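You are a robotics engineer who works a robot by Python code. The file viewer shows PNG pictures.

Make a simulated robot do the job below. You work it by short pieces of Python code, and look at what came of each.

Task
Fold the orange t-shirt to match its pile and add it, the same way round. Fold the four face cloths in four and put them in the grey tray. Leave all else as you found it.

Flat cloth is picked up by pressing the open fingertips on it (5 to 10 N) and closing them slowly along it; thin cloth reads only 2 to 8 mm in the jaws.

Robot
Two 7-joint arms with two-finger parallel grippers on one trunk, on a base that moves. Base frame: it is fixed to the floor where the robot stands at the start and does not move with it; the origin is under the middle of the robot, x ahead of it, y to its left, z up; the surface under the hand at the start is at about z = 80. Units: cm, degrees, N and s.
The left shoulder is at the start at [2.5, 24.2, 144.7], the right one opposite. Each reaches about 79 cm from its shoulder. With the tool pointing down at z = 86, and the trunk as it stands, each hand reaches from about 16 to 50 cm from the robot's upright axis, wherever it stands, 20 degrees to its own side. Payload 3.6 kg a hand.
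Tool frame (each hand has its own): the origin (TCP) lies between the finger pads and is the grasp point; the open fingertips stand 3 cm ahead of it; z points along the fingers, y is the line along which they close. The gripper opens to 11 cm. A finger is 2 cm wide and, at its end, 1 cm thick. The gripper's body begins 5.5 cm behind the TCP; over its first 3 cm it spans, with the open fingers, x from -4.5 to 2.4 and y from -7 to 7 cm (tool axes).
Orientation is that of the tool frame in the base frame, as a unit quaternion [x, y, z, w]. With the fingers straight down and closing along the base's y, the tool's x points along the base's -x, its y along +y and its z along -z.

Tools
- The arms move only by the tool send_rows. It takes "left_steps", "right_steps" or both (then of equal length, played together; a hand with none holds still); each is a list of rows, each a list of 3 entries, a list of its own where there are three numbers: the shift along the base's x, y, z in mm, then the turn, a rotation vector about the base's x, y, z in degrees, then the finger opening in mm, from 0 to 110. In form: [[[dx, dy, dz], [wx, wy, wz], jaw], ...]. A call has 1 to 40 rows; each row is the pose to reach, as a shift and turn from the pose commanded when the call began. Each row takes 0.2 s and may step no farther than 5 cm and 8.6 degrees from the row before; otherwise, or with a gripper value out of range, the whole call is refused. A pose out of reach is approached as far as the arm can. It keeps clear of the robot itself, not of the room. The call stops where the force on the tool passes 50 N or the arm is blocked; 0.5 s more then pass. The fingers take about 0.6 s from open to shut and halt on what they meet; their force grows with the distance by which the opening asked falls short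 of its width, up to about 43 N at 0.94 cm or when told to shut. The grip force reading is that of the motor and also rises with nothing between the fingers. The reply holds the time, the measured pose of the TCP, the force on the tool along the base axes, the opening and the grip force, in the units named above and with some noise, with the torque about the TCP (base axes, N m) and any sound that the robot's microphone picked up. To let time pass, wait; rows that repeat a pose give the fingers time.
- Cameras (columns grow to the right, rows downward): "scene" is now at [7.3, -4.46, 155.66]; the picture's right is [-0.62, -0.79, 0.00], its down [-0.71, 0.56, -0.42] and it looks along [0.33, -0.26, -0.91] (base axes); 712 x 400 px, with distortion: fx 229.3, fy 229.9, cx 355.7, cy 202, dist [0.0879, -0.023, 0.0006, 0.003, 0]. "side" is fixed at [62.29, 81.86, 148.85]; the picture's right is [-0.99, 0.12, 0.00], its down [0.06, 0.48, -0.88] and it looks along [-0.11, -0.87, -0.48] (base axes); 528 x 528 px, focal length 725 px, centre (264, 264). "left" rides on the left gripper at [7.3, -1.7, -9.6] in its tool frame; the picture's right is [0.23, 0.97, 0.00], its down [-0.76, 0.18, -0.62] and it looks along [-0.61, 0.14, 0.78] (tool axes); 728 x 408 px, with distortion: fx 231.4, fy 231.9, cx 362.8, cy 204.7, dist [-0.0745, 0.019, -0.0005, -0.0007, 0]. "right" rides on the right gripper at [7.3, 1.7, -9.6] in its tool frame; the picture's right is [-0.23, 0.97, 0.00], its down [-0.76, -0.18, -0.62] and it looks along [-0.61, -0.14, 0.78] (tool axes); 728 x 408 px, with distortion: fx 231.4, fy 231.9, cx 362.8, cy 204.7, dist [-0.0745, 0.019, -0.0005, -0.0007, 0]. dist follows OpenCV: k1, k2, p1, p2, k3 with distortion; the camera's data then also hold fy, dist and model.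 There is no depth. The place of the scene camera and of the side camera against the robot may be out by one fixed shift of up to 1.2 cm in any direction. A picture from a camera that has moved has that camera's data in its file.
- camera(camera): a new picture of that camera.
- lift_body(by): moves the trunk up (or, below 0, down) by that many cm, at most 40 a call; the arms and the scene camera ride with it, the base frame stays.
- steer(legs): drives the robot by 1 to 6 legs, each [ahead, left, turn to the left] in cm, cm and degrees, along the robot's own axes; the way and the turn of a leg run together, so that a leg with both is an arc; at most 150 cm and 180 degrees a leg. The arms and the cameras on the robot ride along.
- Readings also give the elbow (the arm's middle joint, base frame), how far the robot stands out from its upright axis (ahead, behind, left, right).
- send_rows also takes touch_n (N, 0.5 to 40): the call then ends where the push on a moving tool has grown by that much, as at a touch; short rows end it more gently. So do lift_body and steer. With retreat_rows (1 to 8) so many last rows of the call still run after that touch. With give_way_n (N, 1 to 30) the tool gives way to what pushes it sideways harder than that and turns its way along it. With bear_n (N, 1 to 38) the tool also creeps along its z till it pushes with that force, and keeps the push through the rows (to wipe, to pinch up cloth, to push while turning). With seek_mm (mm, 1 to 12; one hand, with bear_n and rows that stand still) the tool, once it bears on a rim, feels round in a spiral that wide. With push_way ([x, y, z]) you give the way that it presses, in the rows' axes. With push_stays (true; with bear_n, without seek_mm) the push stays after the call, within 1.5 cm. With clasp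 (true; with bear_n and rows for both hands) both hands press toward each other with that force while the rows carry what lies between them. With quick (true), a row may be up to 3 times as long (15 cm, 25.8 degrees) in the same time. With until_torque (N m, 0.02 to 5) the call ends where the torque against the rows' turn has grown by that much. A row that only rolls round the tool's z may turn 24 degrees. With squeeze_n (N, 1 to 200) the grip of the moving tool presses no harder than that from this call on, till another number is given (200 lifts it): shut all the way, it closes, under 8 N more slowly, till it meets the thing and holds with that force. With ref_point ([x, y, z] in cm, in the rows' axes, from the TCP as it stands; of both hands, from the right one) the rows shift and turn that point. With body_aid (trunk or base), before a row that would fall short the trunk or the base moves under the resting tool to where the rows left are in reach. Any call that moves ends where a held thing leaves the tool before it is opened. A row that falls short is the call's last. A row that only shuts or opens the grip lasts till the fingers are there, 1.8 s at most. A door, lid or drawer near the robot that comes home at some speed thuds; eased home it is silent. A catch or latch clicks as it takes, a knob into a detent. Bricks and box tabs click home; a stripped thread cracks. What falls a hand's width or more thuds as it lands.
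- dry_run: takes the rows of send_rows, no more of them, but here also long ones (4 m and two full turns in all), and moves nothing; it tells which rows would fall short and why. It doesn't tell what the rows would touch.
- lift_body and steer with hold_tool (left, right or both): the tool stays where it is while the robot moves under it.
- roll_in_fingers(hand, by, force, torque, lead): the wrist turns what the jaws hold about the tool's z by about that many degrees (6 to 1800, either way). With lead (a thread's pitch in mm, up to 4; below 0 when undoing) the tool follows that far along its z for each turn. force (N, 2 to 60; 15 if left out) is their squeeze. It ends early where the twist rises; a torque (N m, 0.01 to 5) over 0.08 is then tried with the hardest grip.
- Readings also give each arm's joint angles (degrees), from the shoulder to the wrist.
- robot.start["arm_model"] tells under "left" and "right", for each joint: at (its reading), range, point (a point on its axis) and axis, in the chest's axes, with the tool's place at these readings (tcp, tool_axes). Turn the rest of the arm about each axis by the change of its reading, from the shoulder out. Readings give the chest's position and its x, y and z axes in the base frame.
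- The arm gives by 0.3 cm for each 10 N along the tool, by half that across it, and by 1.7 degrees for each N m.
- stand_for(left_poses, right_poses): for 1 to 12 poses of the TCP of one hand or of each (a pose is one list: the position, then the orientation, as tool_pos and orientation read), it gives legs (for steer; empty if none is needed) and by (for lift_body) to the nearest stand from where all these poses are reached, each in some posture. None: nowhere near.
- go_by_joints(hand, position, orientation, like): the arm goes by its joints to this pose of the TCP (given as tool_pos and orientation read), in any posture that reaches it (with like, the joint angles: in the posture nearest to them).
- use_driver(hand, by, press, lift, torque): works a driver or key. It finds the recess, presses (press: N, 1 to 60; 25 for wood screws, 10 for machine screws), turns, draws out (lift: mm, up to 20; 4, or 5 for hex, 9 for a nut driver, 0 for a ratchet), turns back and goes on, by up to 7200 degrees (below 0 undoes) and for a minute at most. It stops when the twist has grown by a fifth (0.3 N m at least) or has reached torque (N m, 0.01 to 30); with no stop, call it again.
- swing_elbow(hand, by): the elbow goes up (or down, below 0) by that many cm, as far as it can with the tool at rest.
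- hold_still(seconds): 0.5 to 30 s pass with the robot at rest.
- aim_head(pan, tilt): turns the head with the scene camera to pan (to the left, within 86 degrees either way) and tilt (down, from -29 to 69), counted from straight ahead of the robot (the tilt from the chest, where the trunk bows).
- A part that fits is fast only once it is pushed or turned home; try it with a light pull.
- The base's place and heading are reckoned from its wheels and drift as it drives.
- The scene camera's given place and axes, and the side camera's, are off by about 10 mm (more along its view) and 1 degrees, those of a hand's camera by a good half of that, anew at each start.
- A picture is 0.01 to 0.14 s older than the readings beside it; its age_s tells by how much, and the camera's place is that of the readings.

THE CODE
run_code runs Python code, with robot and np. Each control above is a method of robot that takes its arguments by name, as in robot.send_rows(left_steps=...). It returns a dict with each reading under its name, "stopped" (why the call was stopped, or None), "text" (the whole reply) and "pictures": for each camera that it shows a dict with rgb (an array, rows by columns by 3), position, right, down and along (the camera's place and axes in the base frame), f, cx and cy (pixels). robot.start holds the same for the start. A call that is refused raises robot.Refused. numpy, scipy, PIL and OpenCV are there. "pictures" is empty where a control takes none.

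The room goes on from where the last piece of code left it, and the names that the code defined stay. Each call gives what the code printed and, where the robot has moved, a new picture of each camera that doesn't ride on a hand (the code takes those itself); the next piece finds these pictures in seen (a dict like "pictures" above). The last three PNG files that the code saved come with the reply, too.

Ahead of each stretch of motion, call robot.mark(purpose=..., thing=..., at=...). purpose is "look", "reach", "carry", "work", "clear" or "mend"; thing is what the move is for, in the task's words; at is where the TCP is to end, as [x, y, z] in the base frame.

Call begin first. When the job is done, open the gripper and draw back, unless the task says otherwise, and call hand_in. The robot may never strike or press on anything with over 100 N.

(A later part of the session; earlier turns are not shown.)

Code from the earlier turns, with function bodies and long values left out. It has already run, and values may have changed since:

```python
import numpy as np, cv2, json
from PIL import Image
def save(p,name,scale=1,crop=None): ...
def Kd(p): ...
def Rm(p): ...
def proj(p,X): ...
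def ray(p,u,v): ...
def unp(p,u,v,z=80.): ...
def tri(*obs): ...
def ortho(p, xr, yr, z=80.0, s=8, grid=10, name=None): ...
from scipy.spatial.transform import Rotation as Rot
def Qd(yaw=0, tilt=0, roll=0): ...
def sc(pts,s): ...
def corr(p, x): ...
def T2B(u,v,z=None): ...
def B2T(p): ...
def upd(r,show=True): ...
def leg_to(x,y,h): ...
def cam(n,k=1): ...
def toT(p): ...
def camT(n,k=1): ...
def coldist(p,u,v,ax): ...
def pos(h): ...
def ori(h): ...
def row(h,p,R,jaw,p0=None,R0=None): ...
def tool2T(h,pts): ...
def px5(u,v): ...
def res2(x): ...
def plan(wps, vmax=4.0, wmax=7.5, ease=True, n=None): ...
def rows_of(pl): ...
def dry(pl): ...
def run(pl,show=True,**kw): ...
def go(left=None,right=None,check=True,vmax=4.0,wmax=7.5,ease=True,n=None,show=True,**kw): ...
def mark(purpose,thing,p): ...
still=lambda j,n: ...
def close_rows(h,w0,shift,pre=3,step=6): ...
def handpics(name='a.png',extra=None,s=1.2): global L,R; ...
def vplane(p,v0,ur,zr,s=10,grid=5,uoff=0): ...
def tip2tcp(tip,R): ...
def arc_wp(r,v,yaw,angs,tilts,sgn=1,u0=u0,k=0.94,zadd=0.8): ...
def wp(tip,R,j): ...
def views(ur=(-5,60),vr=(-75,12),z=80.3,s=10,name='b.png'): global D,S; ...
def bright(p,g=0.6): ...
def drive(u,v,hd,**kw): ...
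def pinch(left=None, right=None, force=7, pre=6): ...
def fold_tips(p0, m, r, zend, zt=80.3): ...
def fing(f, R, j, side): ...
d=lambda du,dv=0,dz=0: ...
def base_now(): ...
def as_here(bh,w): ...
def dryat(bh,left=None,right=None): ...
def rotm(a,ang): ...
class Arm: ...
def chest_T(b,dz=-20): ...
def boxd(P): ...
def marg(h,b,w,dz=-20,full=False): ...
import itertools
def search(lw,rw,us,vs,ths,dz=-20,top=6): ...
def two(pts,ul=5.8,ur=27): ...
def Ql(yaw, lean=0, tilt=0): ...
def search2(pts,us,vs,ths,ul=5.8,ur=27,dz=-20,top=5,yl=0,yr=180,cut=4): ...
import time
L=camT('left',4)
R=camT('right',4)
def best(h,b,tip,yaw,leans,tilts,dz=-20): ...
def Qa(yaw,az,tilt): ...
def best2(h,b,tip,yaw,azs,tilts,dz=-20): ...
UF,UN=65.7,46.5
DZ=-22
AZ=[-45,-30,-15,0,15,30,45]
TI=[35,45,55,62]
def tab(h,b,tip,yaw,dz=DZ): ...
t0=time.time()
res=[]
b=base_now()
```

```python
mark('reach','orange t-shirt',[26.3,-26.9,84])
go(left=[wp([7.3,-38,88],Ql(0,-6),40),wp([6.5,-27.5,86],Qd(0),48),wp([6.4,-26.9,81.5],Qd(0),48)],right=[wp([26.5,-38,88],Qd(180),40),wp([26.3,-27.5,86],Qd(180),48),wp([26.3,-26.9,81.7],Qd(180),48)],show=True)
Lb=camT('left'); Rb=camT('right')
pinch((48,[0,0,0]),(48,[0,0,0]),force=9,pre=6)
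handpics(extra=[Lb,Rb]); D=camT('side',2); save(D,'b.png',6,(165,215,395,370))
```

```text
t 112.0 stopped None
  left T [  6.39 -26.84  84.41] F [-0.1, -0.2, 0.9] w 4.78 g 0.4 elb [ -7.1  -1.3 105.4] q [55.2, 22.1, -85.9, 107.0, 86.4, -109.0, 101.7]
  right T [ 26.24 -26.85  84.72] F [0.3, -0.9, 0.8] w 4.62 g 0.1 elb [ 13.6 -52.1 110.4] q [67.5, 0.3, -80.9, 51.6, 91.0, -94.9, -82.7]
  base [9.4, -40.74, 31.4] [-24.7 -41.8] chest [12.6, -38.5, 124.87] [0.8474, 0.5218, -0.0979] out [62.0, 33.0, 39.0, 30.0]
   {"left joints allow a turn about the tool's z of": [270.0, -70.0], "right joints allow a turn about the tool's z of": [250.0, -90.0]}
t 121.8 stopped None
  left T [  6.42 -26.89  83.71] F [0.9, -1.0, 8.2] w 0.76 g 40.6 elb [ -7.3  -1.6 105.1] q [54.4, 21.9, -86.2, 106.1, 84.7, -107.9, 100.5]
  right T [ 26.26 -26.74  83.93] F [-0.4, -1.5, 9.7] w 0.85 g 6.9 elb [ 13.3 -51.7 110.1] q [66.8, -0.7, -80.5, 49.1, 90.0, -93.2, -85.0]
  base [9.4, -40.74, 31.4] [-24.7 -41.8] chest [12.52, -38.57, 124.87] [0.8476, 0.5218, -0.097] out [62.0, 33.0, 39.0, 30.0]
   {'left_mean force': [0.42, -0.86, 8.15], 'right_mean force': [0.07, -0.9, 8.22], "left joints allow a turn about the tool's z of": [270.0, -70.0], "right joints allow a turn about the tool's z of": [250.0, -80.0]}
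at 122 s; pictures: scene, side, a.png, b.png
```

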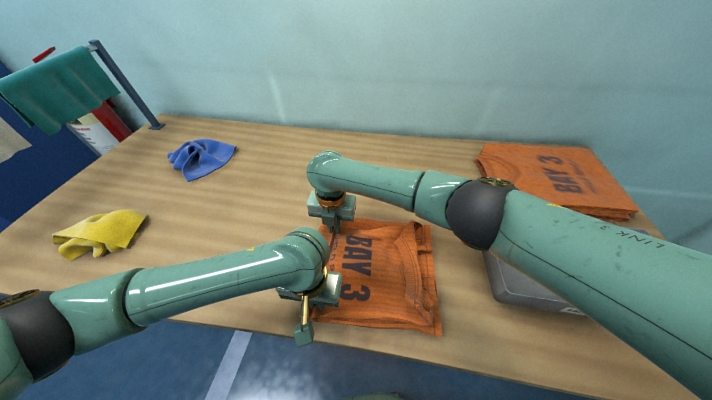

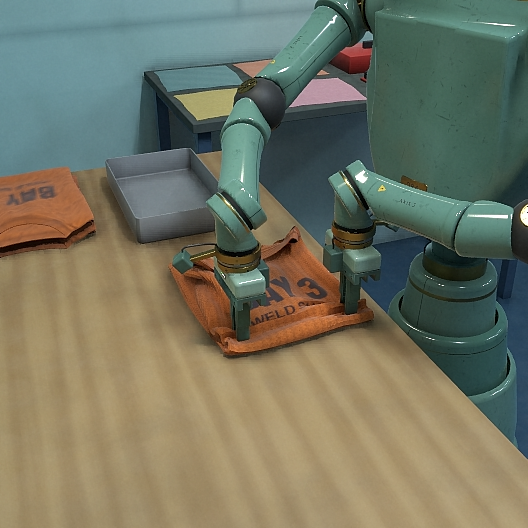

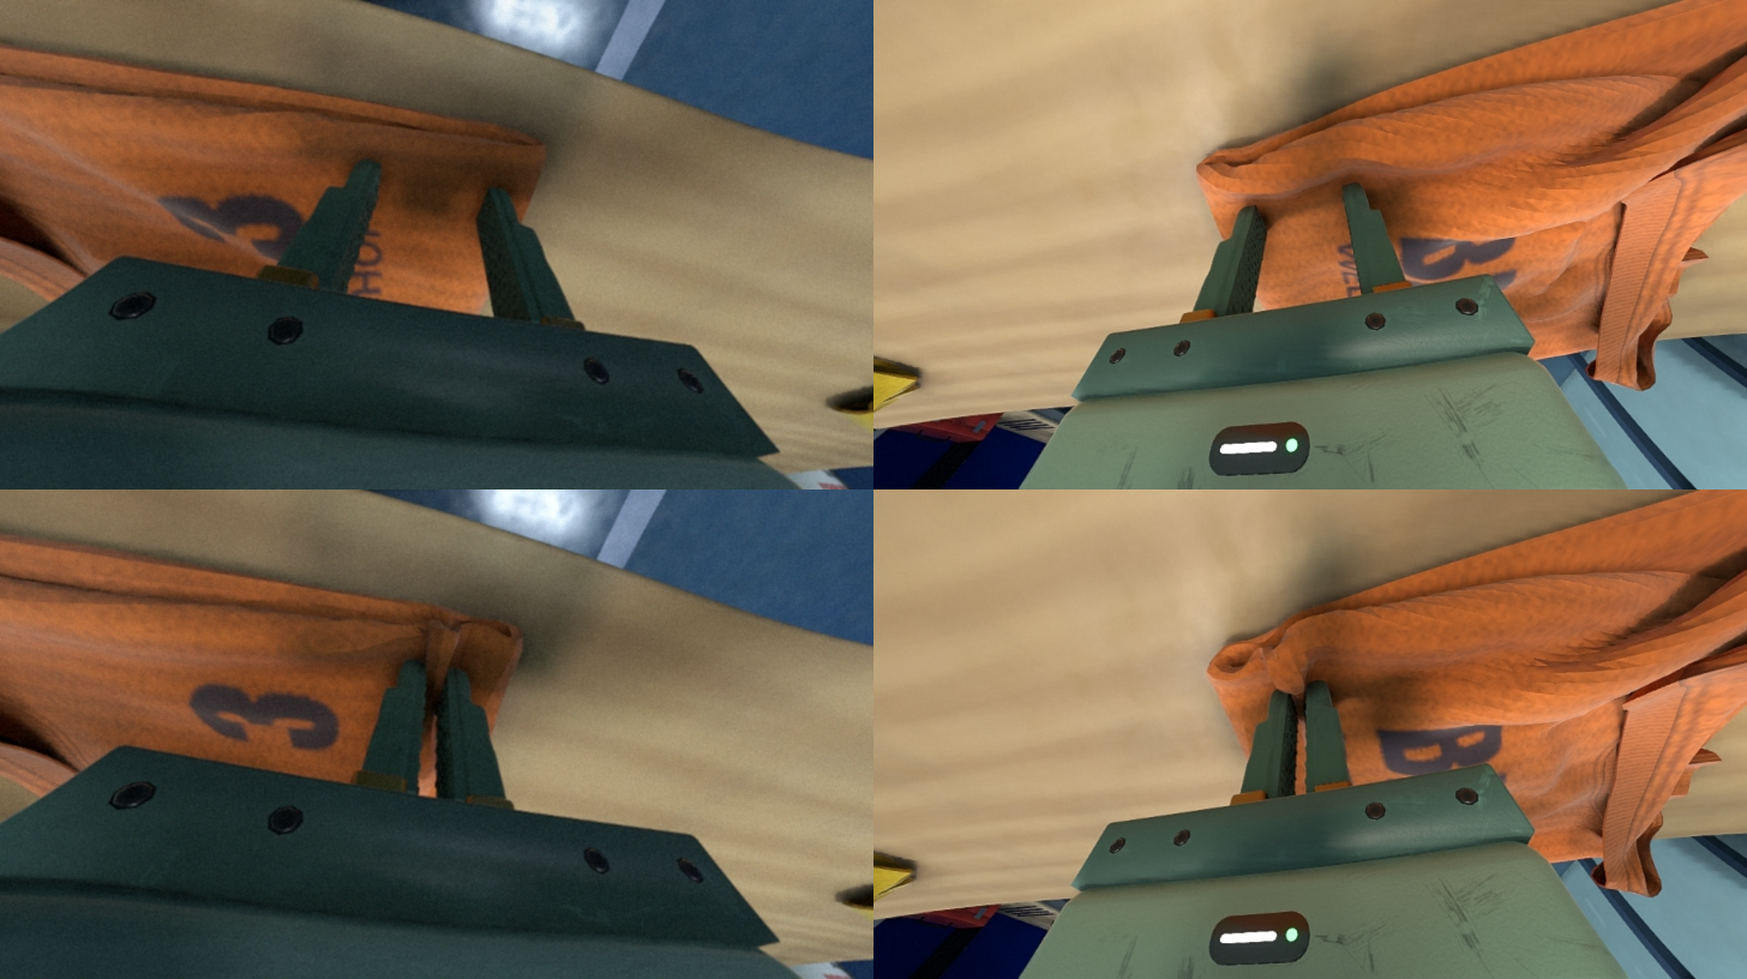

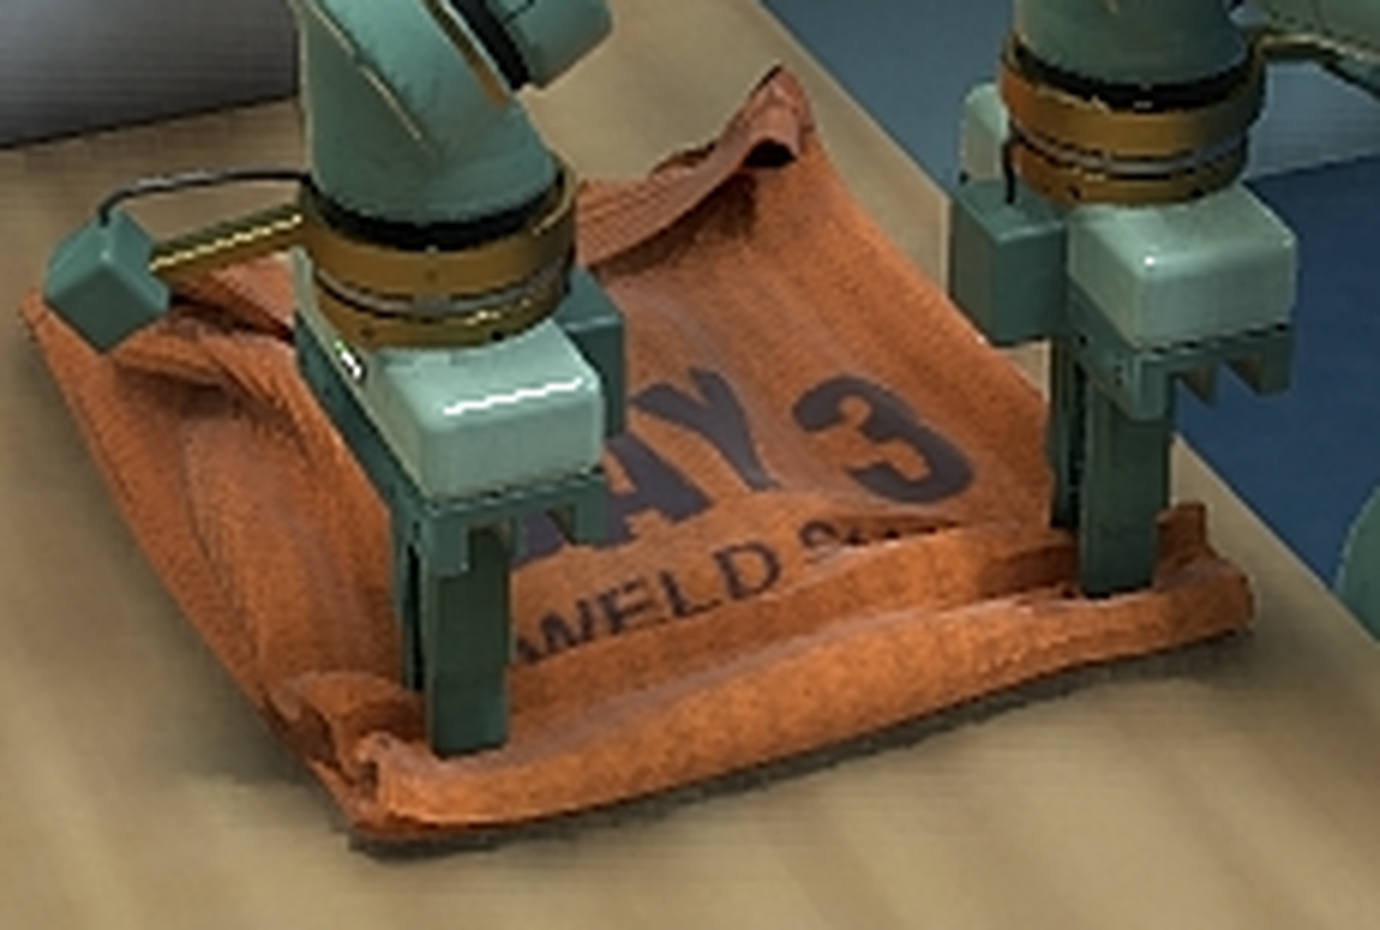

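```python
def dp_path(h,b,keys,R0,dz=-20,fixlast=None,good=22,lam=0.02):
    # keys: (tip,yaw); chooses lean per key
    opts=[(0,0)]+[(az,t) for t in(15,30,45,60) for az in range(-180,180,30 if t>15 else 60)]
    cost=np.zeros(1);prev=[R0];back=[];layers=[]
    for i,(tip,yaw) in enumerate(keys):
        o=[fixlast] if (fixlast is not None and i==len(keys)-1) else opts
        Rs=[Qa(yaw,*x) for x in o]; ms=np.array([marg(h,b,wp(tip,R,0),dz) for R in Rs])
        c=np.maximum(good-ms,0)**2*0.5+np.array([x[1] for x in o])*0.15
        A=Rot.concatenate(Rs); tr=np.array([np.degrees((A*p.inv()).magnitude())**2*lam for p in prev])+cost[:,None]
        back.append(tr.argmin(0)); cost=tr.min(0)+c; prev=Rs; layers.append((o,ms,Rs))
    j=int(cost.argmin()); out=[]
    for i in range(len(keys)-1,-1,-1):
        o,ms,Rs=layers[i]; out.append((o[j],round(float(ms[j])),wp(keys[i][0],Rs[j],0))); j=back[i][j]
    return out[::-1]
def pair(c,phi,z,half=9.8):
    d=np.array([np.cos(np.radians(phi)),np.sin(np.radians(phi))])*half
    return (np.r_[np.array(c)+d,z],phi-180),(np.r_[np.array(c)-d,z],phi)
b=base_now()
K=[pair((16.35,-28),180,86,9.9),pair((16.4,-34),180,97,9.9),pair((17,-38),180,108),pair((18,-36),165,116),pair((18,-29),137,119),pair((16,-21),107,119)]
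pL=dp_path('left',b,[k[0] for k in K],ori('left')); pR=dp_path('right',b,[k[1] for k in K],ori('right'))
print([p[:2] for p in pL]);print([p[:2] for p in pR])
pl=plan({'left':[p[2] for p in pL],'right':[p[2] for p in pR]},vmax=3.0,wmax=6)
print(len(pl['left']),dry(pl))
tipof=lambda w:w[0]+3*w[1].apply([0,0,1])
print(np.round([np.linalg.norm(tipof(a)-tipof(c)) for a,c in zip(pl['left'],pl['right'])],1))
print(np.round([np.linalg.norm(a[0]-14*a[1].apply([0,0,1])-c[0]+14*c[1].apply([0,0,1])) for a,c in zip(pl['left'],pl['right'])],1))
```

```text
[((0, 0), 32), ((0, 0), 30), ((0, 0), 26), ((0, 15), 26), ((0, 15), 26), ((0, 15), 28)]
[((0, 0), 21), ((0, 0), 43), ((0, 0), 31), ((0, 15), 33), ((0, 15), 28), ((0, 15), 25)]
26 every row is in reach
[19.8 19.8 19.8 19.8 19.8 19.8 19.8 19.8 19.8 19.7 19.6 19.5 19.4 19.5
 19.6 19.6 19.6 19.5 19.5 19.6 19.7 19.7 19.6 19.6 19.6 19.6]
[19.8 19.8 19.8 19.8 19.8 19.8 19.8 19.8 19.8 19.7 19.6 19.5 19.4 19.5
 19.6 19.6 19.6 19.5 19.5 19.6 19.7 19.7 19.6 19.6 19.6 19.6]
at 122 s; pictures: scene, side
```

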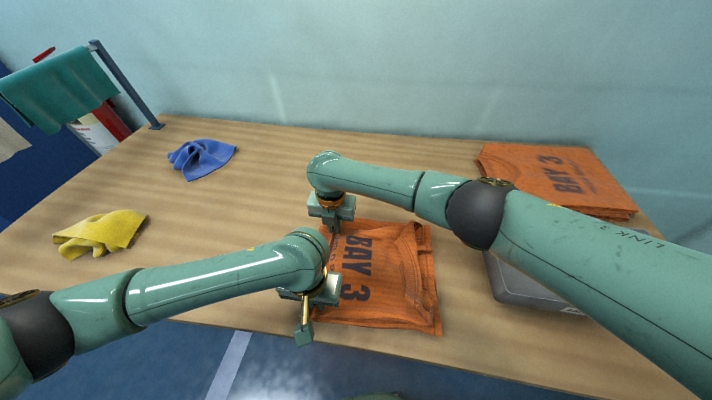

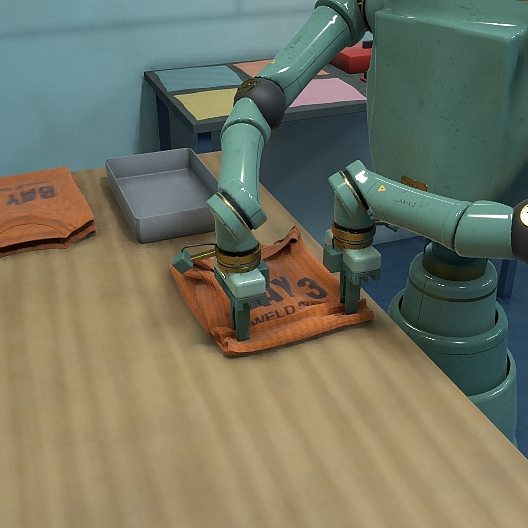

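```python
mark('carry','orange t-shirt',pR[-1][2][0])
run(pl)
handpics(); D=camT('side',2); save(D,'b.png',2.5)
```

```text
t 128.2 stopped None
  left T [ 12.3  -11.61 121.53] F [-0.3, -0.7, 0.0] w 0.71 g 38.3 elb [ -8.5   8.9 127. ] q [97.9, 42.5, -62.8, 114.7, 142.3, -136.0, 32.2]
  right T [ 18.12 -30.56 121.49] F [0.1, -0.1, -0.2] w 0.48 g 41.0 elb [ 15.2 -59.4 139.9] q [125.6, 13.9, -96.6, 97.9, 139.5, -109.2, 27.3]
  base [9.4, -40.74, 31.4] [-24.7 -41.8] chest [12.6, -38.47, 124.87] [0.8475, 0.5217, -0.0981] out [48.0, 33.0, 51.0, 34.0]
   {"left joints allow a turn about the tool's z of": [220.0, -190.0], "right joints allow a turn about the tool's z of": [180.0, -240.0]}
at 129 s; pictures: scene, side, a.png, b.png
```

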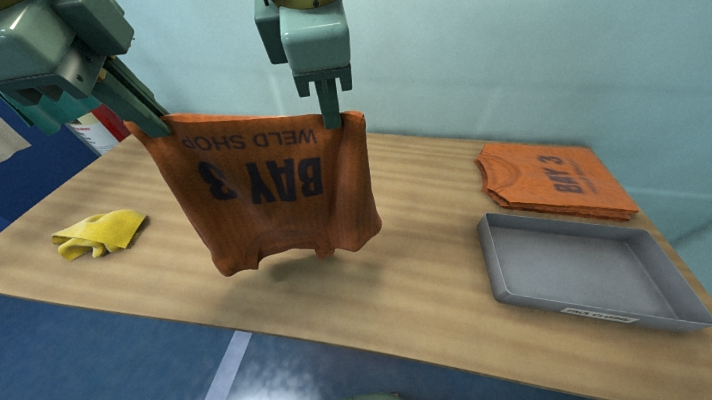

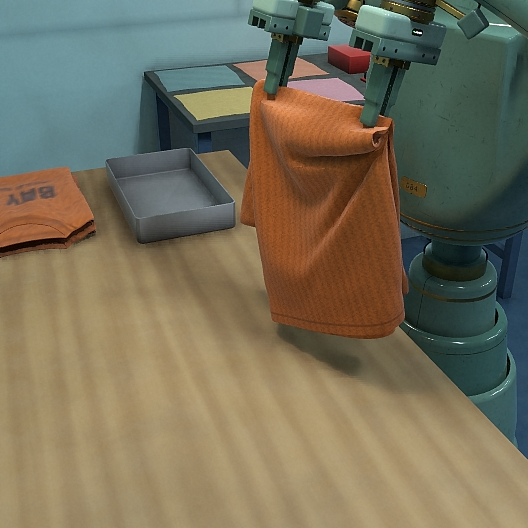

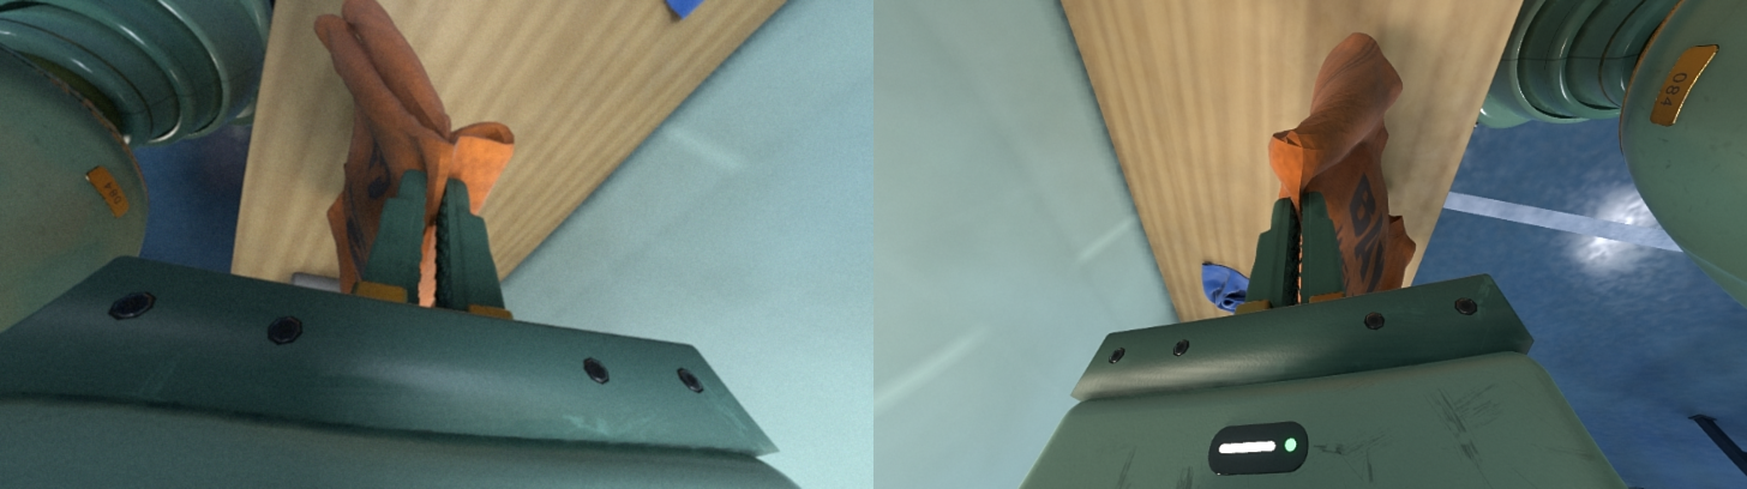

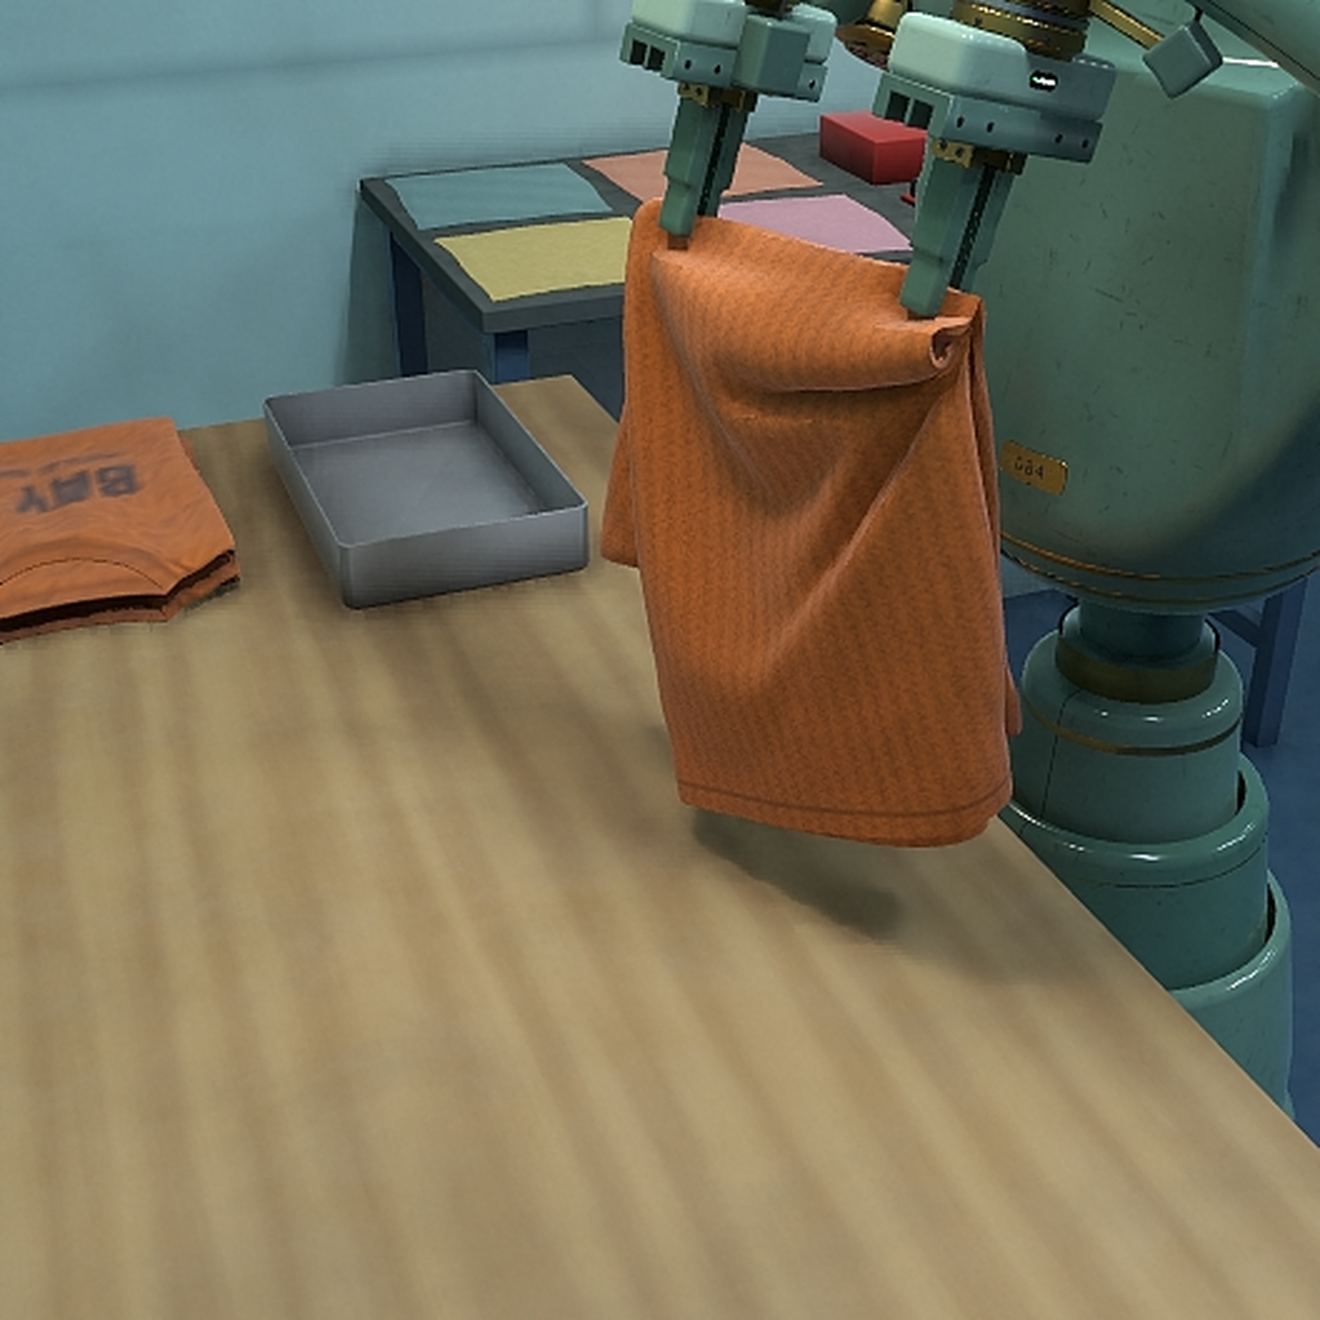

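```python
S=camT('scene',4); save(bright(S,0.75),'a.png',5,(110,90,400,300))
# side rays against the hanging plane
tl=tipof((pos('left'),ori('left'))); tr=tipof((pos('right'),ori('right'))); print(tl,tr)
nrm=np.cross(tl-tr,[0,0,1]); nrm/=np.linalg.norm(nrm)
def onplane(p,u,v,off=0):
    w=ray(p,u,v); t=((tl+off*nrm-p['position'])@nrm)/(w@nrm); return np.round(p['position']+t*w,1)
print(nrm)
for uv in((680,800),(800,832),(930,846),(1000,812),(605,558),(1018,730),(945,372),(770,392)):
    print(uv,onplane(D,uv[0]/2.5,uv[1]/2.5),onplane(D,uv[0]/2.5,uv[1]/2.5,3))
save(bright(R,0.75),'b.png',4,(300,0,520,260)); save(bright(L,0.75),'c.png',4,(230,0,450,260))
```

```text
[ 13.08227416 -11.60151094 118.63266484] [ 18.88997308 -30.57726429 118.58955962]
[ 0.95621695  0.29265875 -0.        ]
(680, 800) [ 19.2 -31.6  78.9] [ 21.  -27.1  82.2]
(800, 832) [ 15.7 -20.1  82.9] [ 17.6 -16.1  85.9]
(930, 846) [12.5 -9.7 87.9] [14.6 -6.2 90.7]
(1000, 812) [11.1 -5.  92.8] [13.2 -1.8 95.4]
(605, 558) [ 21.6 -39.3  94.3] [ 23.2 -34.5  96.8]
(1018, 730) [10.9 -4.4 98.3] [ 13.   -1.2 100.6]
(945, 372) [ 12.9 -11.1 116. ] [ 15.   -7.6 117.5]
(770, 392) [ 16.8 -23.7 111. ] [ 18.7 -19.6 112.8]
at 129 s; pictures: a.png, b.png, c.png
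```

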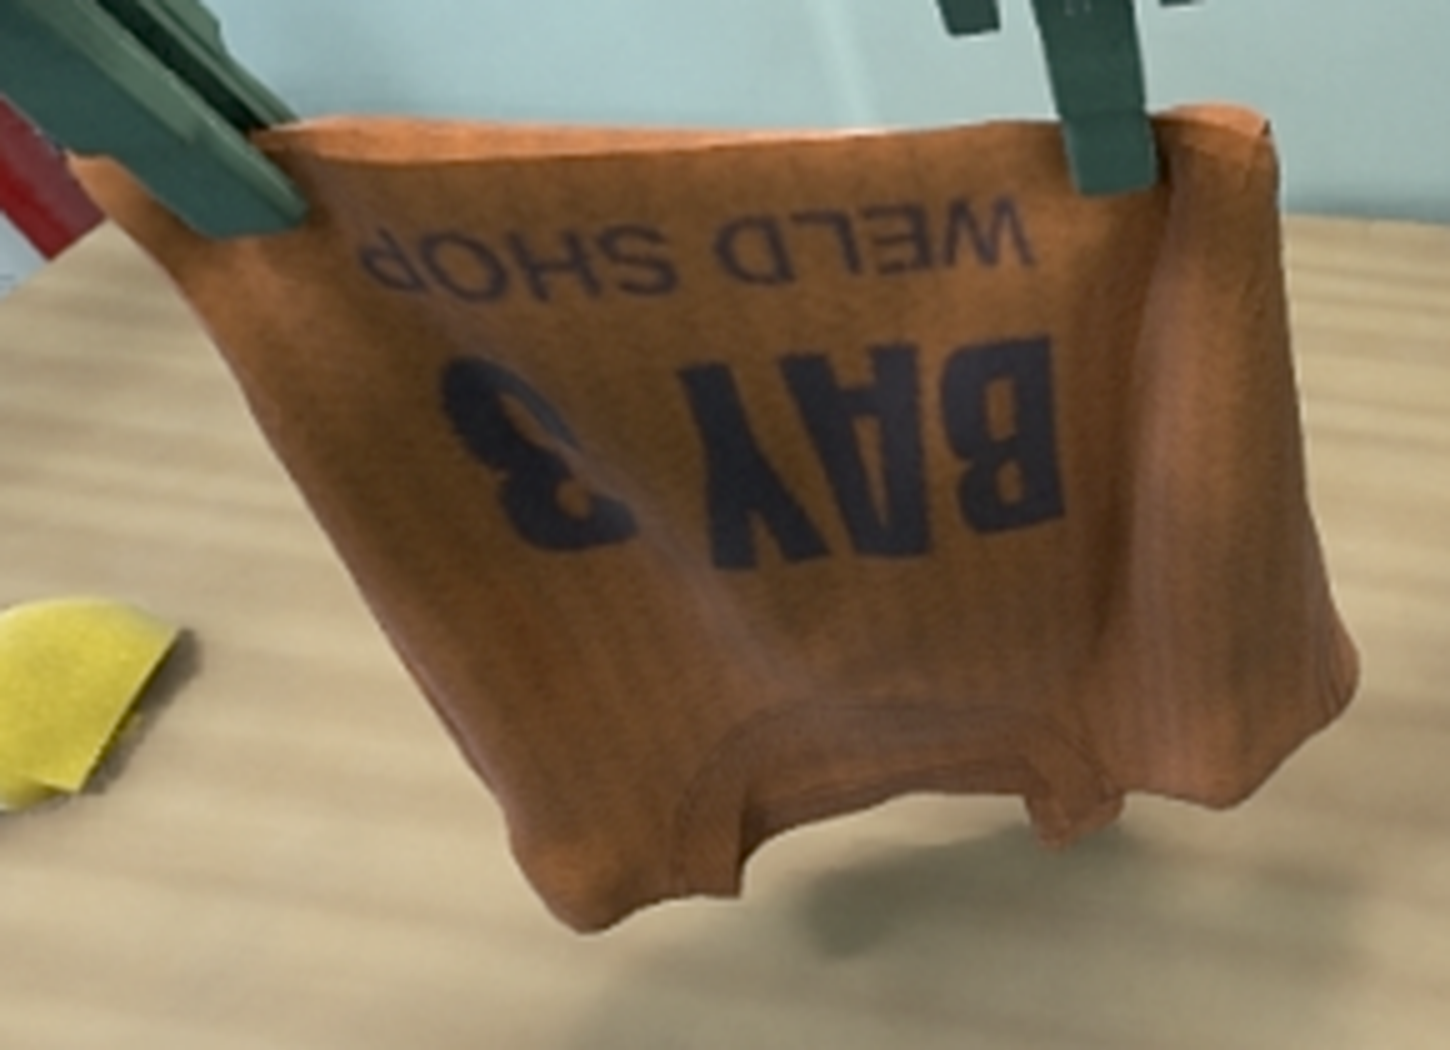

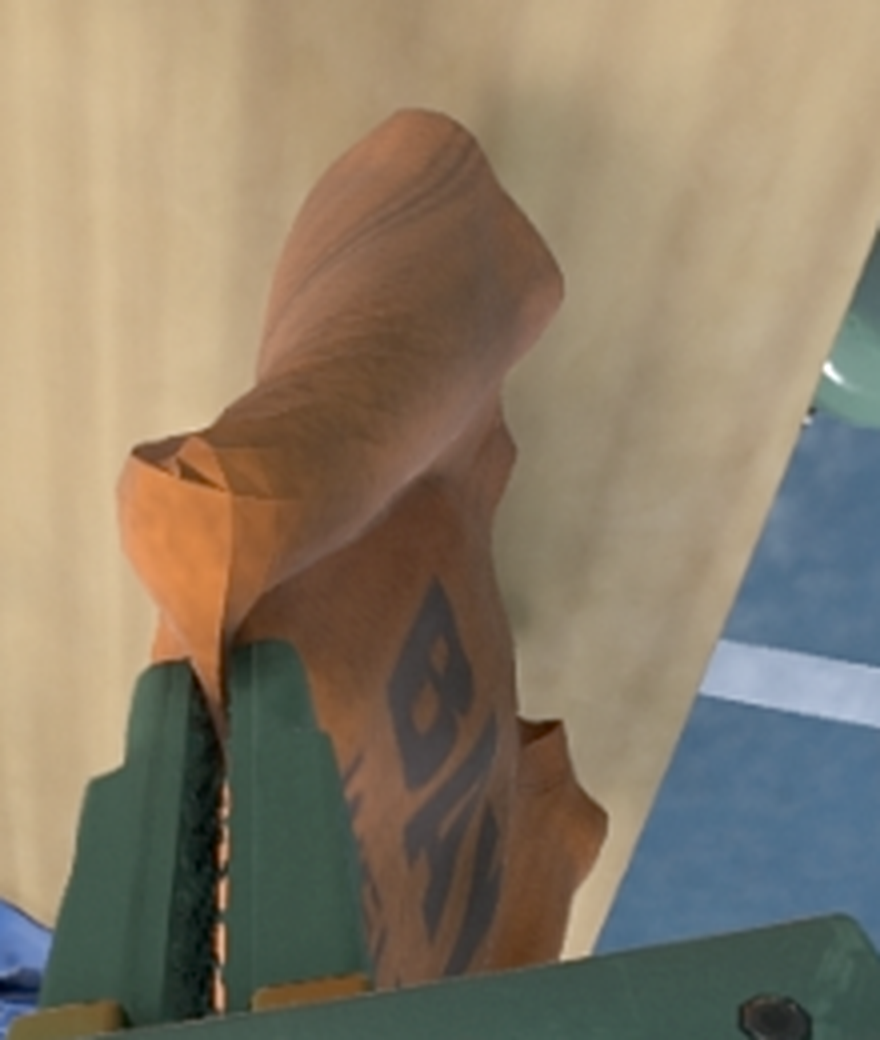

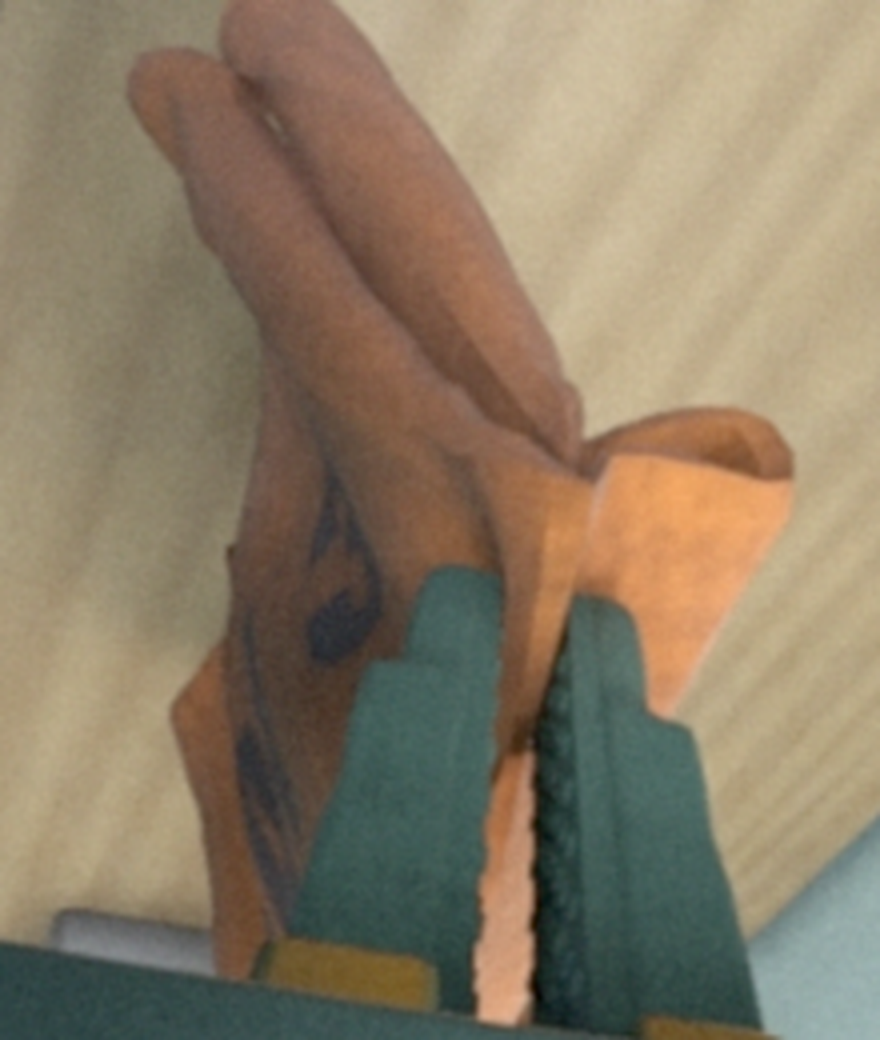

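```python
S=camT('scene',4); D=camT('side',4); L=camT('left',3); R=camT('right',3)
ex=(tl-tr)/np.linalg.norm(tl-tr); cc=(tl+tr)/2
def hang(p,off,s=16,g=0.75):
    a=np.arange(26,-26,-1/s); z=np.arange(124,78,-1/s); A,Z=np.meshgrid(a,z)
    P=cc[None,None]+A[...,None]*ex+off*nrm; P[...,2]=Z
    uv=proj(p,P).astype(np.float32); im=cv2.remap(np.ascontiguousarray(bright(p,g)['rgb']),uv[...,0],uv[...,1],cv2.INTER_CUBIC); ov=im.copy()
    for k in range(-25,26,5): cv2.line(ov,(int((26-k)*s),0),(int((26-k)*s),im.shape[0]),(255,255,255),1)
    for k in range(80,124,5): cv2.line(ov,(0,int((124-k)*s)),(im.shape[1],int((124-k)*s)),(255,255,255),1)
    im=cv2.addWeighted(im,.7,ov,.3,0)
    for k in range(-25,26,5): cv2.putText(im,str(k),(int((26-k)*s)+2,12),0,.45,(255,255,0),1,cv2.LINE_AA)
    for k in range(80,124,5): cv2.putText(im,str(k),(2,int((124-k)*s)-2),0,.45,(255,255,0),1,cv2.LINE_AA)
    return im
Image.fromarray(np.vstack([np.hstack([hang(S,-2),hang(S,-4)]),np.hstack([hang(D,2),hang(D,4.5)])])).save('a.png')
def loc(X): X=np.array(X)-cc; return np.round([X@ex,X@nrm,X[2]+cc[2]],1)
for nm,o in {'chest L corner':((S,110+590/5,90+932/5),(L,230+150/4,52/4)),'chest R corner':((S,110+1358/5,90+670/5),(R,300+412/4,108/4)),'chest R2':((S,110+1230/5,90+805/5),(R,300+562/4,285/4)),'chestR side':((S,110+1358/5,90+680/5),(D,605/2.5,558/2.5))}.items():
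    X,e=tri(*o); print(nm,loc(X),np.round(e,1))
print(loc(S['position']),loc(D['position']),loc(L['position']),loc(R['position']))
handpics('b.png')
```

```text
chest L corner [12.5 -6.6 92.4] [0. 0.]
chest R corner [-18.3  -1.9  96.4] [0.2 0.2]
chest R2 [-12.3  -6.   94. ] [0.2 0.2]
chestR side [-19.3  -0.5  93.8] [0.4 0.4]
[ -8.6 -28.2 136.3] [ 69.8  64.2 148.4] [ 16.7  -4.1 129. ] [-16.6  -5.4 131.4]
at 129 s; pictures: a.png, b.png
```

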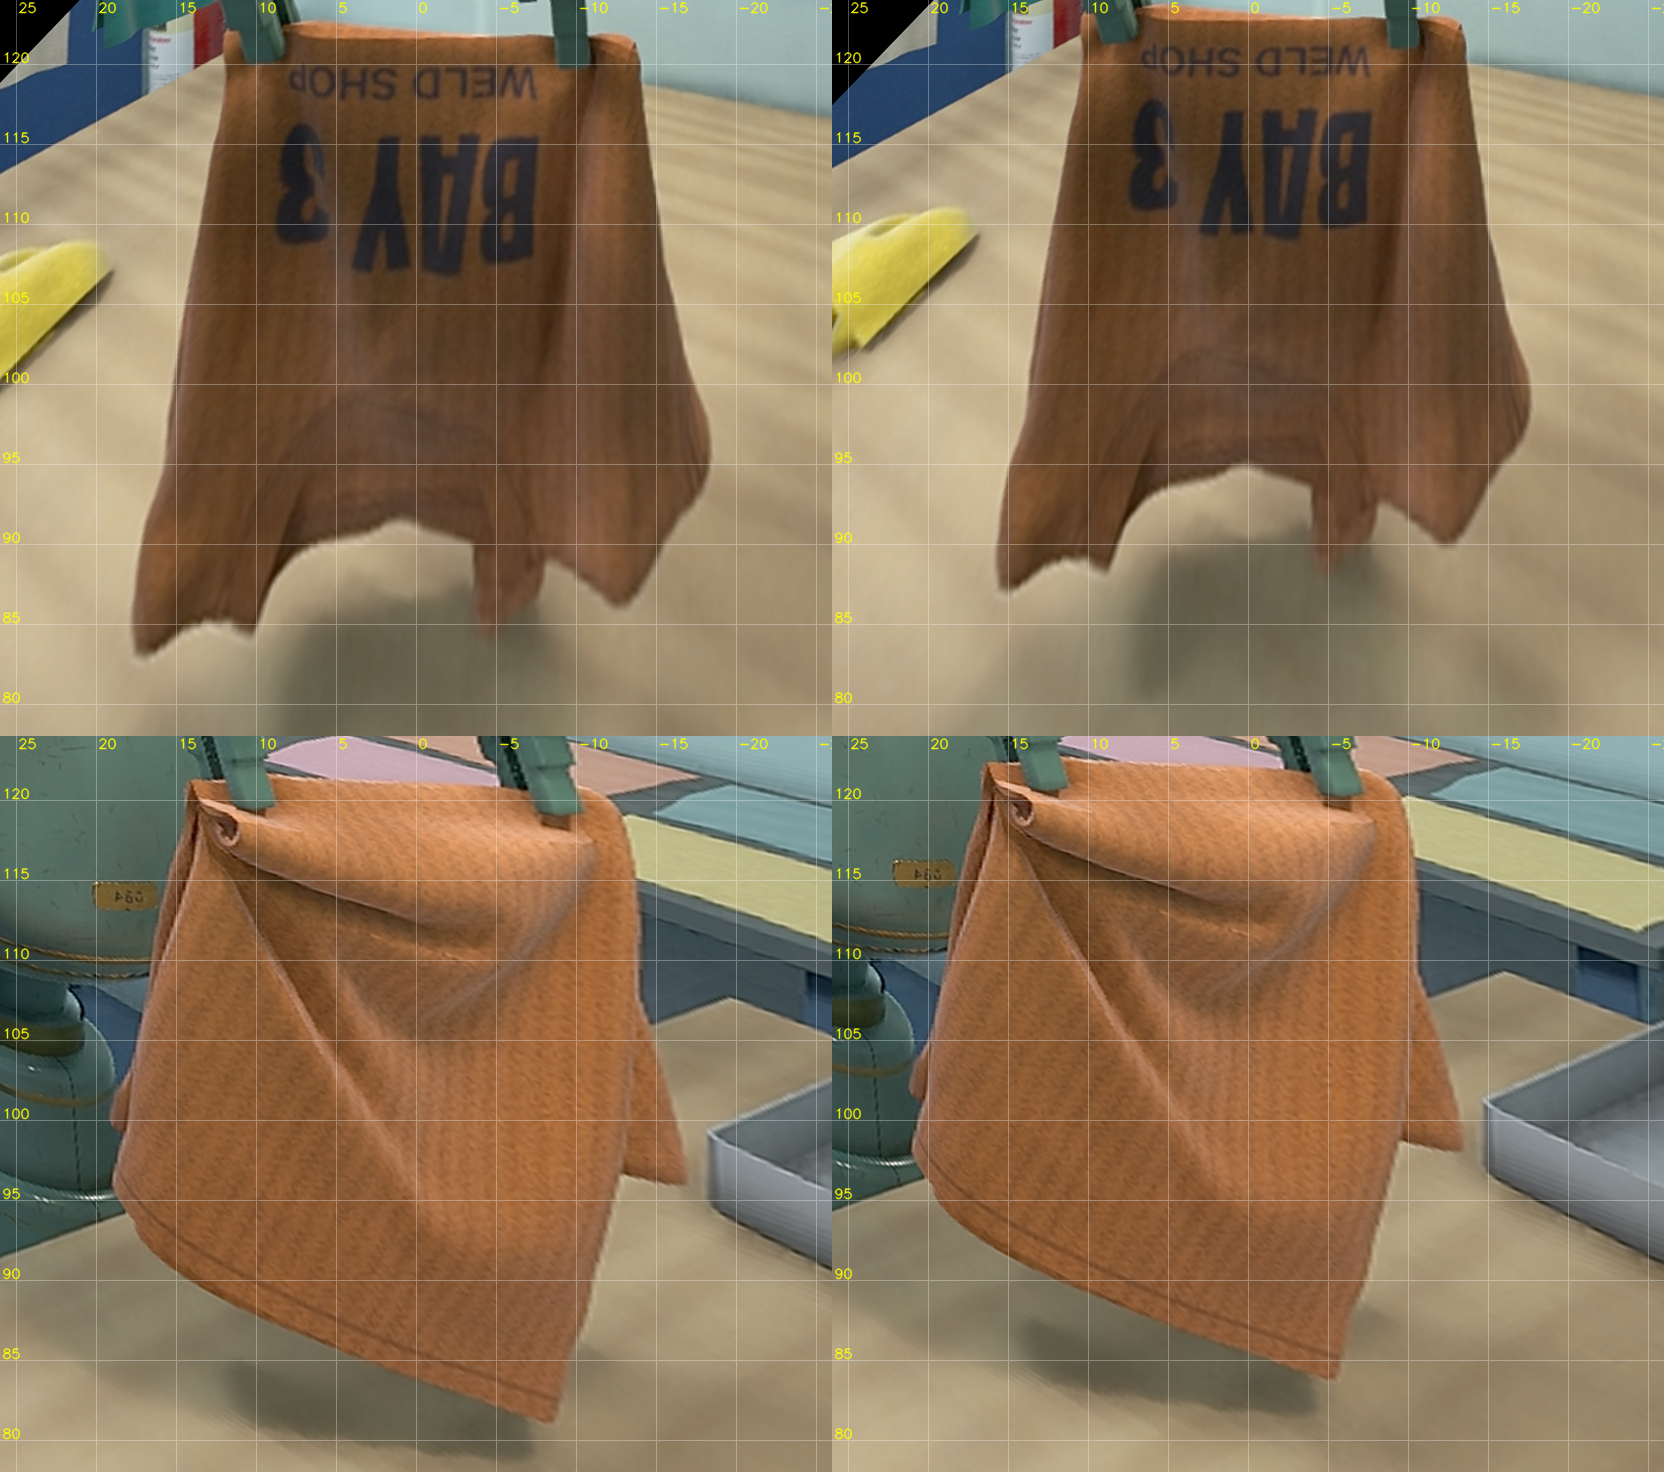

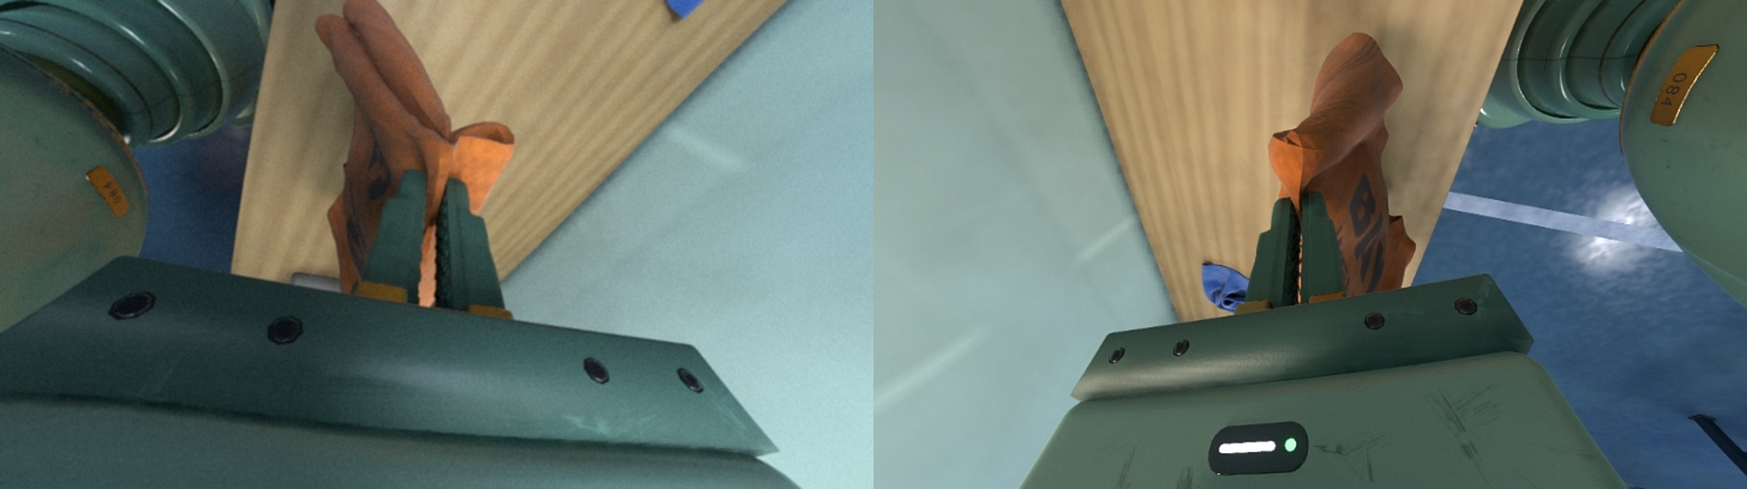

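```python
b=base_now(); print(b,pos('left'),pos('right'))
UC=19.5
res=[]
for B in itertools.product([-25,-23,-21],range(-44,-26,3),[-10,-15,-20,-25]):
    ms=[]
    for v,z,ll,lr in((-24.5,82,[0,-15],[0,15,30]),(-56,115,[-20,-35,-50],[0,20,35])):
        ms+=[best('left',B,[UC+9.8,v,z],180,ll,[0,15])[0],best('right',B,[UC-9.8,v,z],0,lr,[0,15])[0]]
        if min(ms)<5: break
    res.append((min(ms),B,ms))
res.sort(key=lambda x:-x[0])
for r_ in res[:6]: print(r_)
```

```text
[-24.72694429 -41.79776292  17.        ] [ 12.30420032 -11.60858558 121.53      ] [ 18.12369005 -30.56126717 121.49      ]
(26.5, (-25, -29, -20), [51.7, 29.2, 42.8, 26.5])
(25.2, (-23, -29, -25), [49.6, 25.2, 49.9, 27.1])
(24.6, (-25, -29, -25), [54.2, 24.6, 50.4, 29.1])
(23.9, (-25, -32, -20), [54.1, 24.2, 48.3, 23.9])
(23.0, (-21, -29, -25), [45.0, 23.8, 51.1, 23.0])
(22.4, (-23, -29, -20), [53.3, 28.0, 43.2, 22.4])
at 129 s; pictures: none, as the robot has not moved
```

```python
mark('mend','orange t-shirt',[29.3,-56,121])
drive(-24,-30,-20)
b=base_now()
tl=tipof((pos('left'),ori('left'))); tr=tipof((pos('right'),ori('right'))); c0=(tl+tr)/2; ph0=np.degrees(np.arctan2(*(tl-tr)[[1,0]])); print(c0,ph0)
K=[pair((20.5,-44),47,118.8),pair((20,-50),23,118.8),pair((UC,-55.5),0,118.3)]
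K2=[pair((UC,-55),0,113),pair((UC,-53.5),0,107),pair((UC,-44),0,99),pair((UC,-34),0,90),pair((UC,-25),0,83)]
pL=dp_path('left',b,[k[0] for k in K+K2],ori('left'),fixlast=(0,0)); pR=dp_path('right',b,[k[1] for k in K+K2],ori('right'))
print([p[:2] for p in pL]);print([p[:2] for p in pR])
pl=plan({'left':[p[2] for p in pL[:3]],'right':[p[2] for p in pR[:3]]},vmax=3.0,wmax=6)
t=dry(pl); print(len(pl['left']),t)
print(np.round([np.linalg.norm(tipof(a)-tipof(c)) for a,c in zip(pl['left'],pl['right'])],1))
print(dry(plan({'left':[p[2] for p in pL],'right':[p[2] for p in pR]},vmax=3.0,wmax=6)))
assert 'every row' in t
run(pl)
handpics(); D=camT('side',2); save(D,'b.png',2.5)
```

```text
leg [  0.4  12.  -37. ]
t 131.0 stopped None
  left T [ 23.39 -27.97 121.55] F [-0.5, -0.3, 0.1] w 0.69 g 38.1 elb [ 19.1   0.9 127.1] q [98.0, 42.5, -62.8, 114.7, 142.3, -136.0, 32.2]
  right T [ 16.67 -46.6  121.53] F [-0.1, -0.3, -0.2] w 0.46 g 41.0 elb [ -3.  -67.9 139.9] q [125.6, 13.9, -96.6, 97.9, 139.5, -109.2, 27.3]
  base [7.38, -28.6, -5.0] [-23.7 -29.5] chest [10.74, -29.23, 124.88] [0.991, -0.0911, -0.0978] out [48.0, 31.0, 50.0, 34.0]
[ 20.64788698 -37.75059293 118.64098372] 70.09564620624694
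[((-60, 15), 30), ((-60, 15), 35), ((-60, 30), 30), ((-60, 30), 32), ((-60, 15), 23), ((0, 0), 27), ((0, 0), 46), ((0, 0), 52)]
[((0, 15), 28), ((0, 15), 25), ((0, 15), 22), ((0, 0), 20), ((0, 0), 27), ((0, 0), 30), ((0, 0), 24), ((60, 15), 19)]
15 every row is in reach
[19.8 19.9 19.9 19.8 19.7 19.6 19.6 19.7 19.7 19.5 19.4 19.5 19.5 19.6
 19.6]
every row is in reach
t 135.7 stopped None
  left T [ 28.63 -54.15 120.89] F [-1.2, 0.1, 0.4] w 0.67 g 36.5 elb [ 16.7 -23.7 120.5] q [83.8, -5.2, -42.0, 71.0, 91.1, -125.5, -61.7]
  right T [  9.03 -55.5  121.2 ] F [0.2, -0.7, -0.5] w 0.46 g 39.5 elb [-14.2 -77.8 141.3] q [137.8, 39.8, -107.6, 121.9, 136.3, -89.6, 84.3]
  base [7.38, -28.62, -4.9] [-23.7 -29.6] chest [10.78, -29.23, 124.87] [0.9911, -0.09, -0.0982] out [62.0, 31.0, 30.0, 49.0]
   {"left joints allow a turn about the tool's z of": [110.0, -230.0], "right joints allow a turn about the tool's z of": [120.0, -310.0]}
at 138 s; pictures: scene, side, a.png, b.png
```

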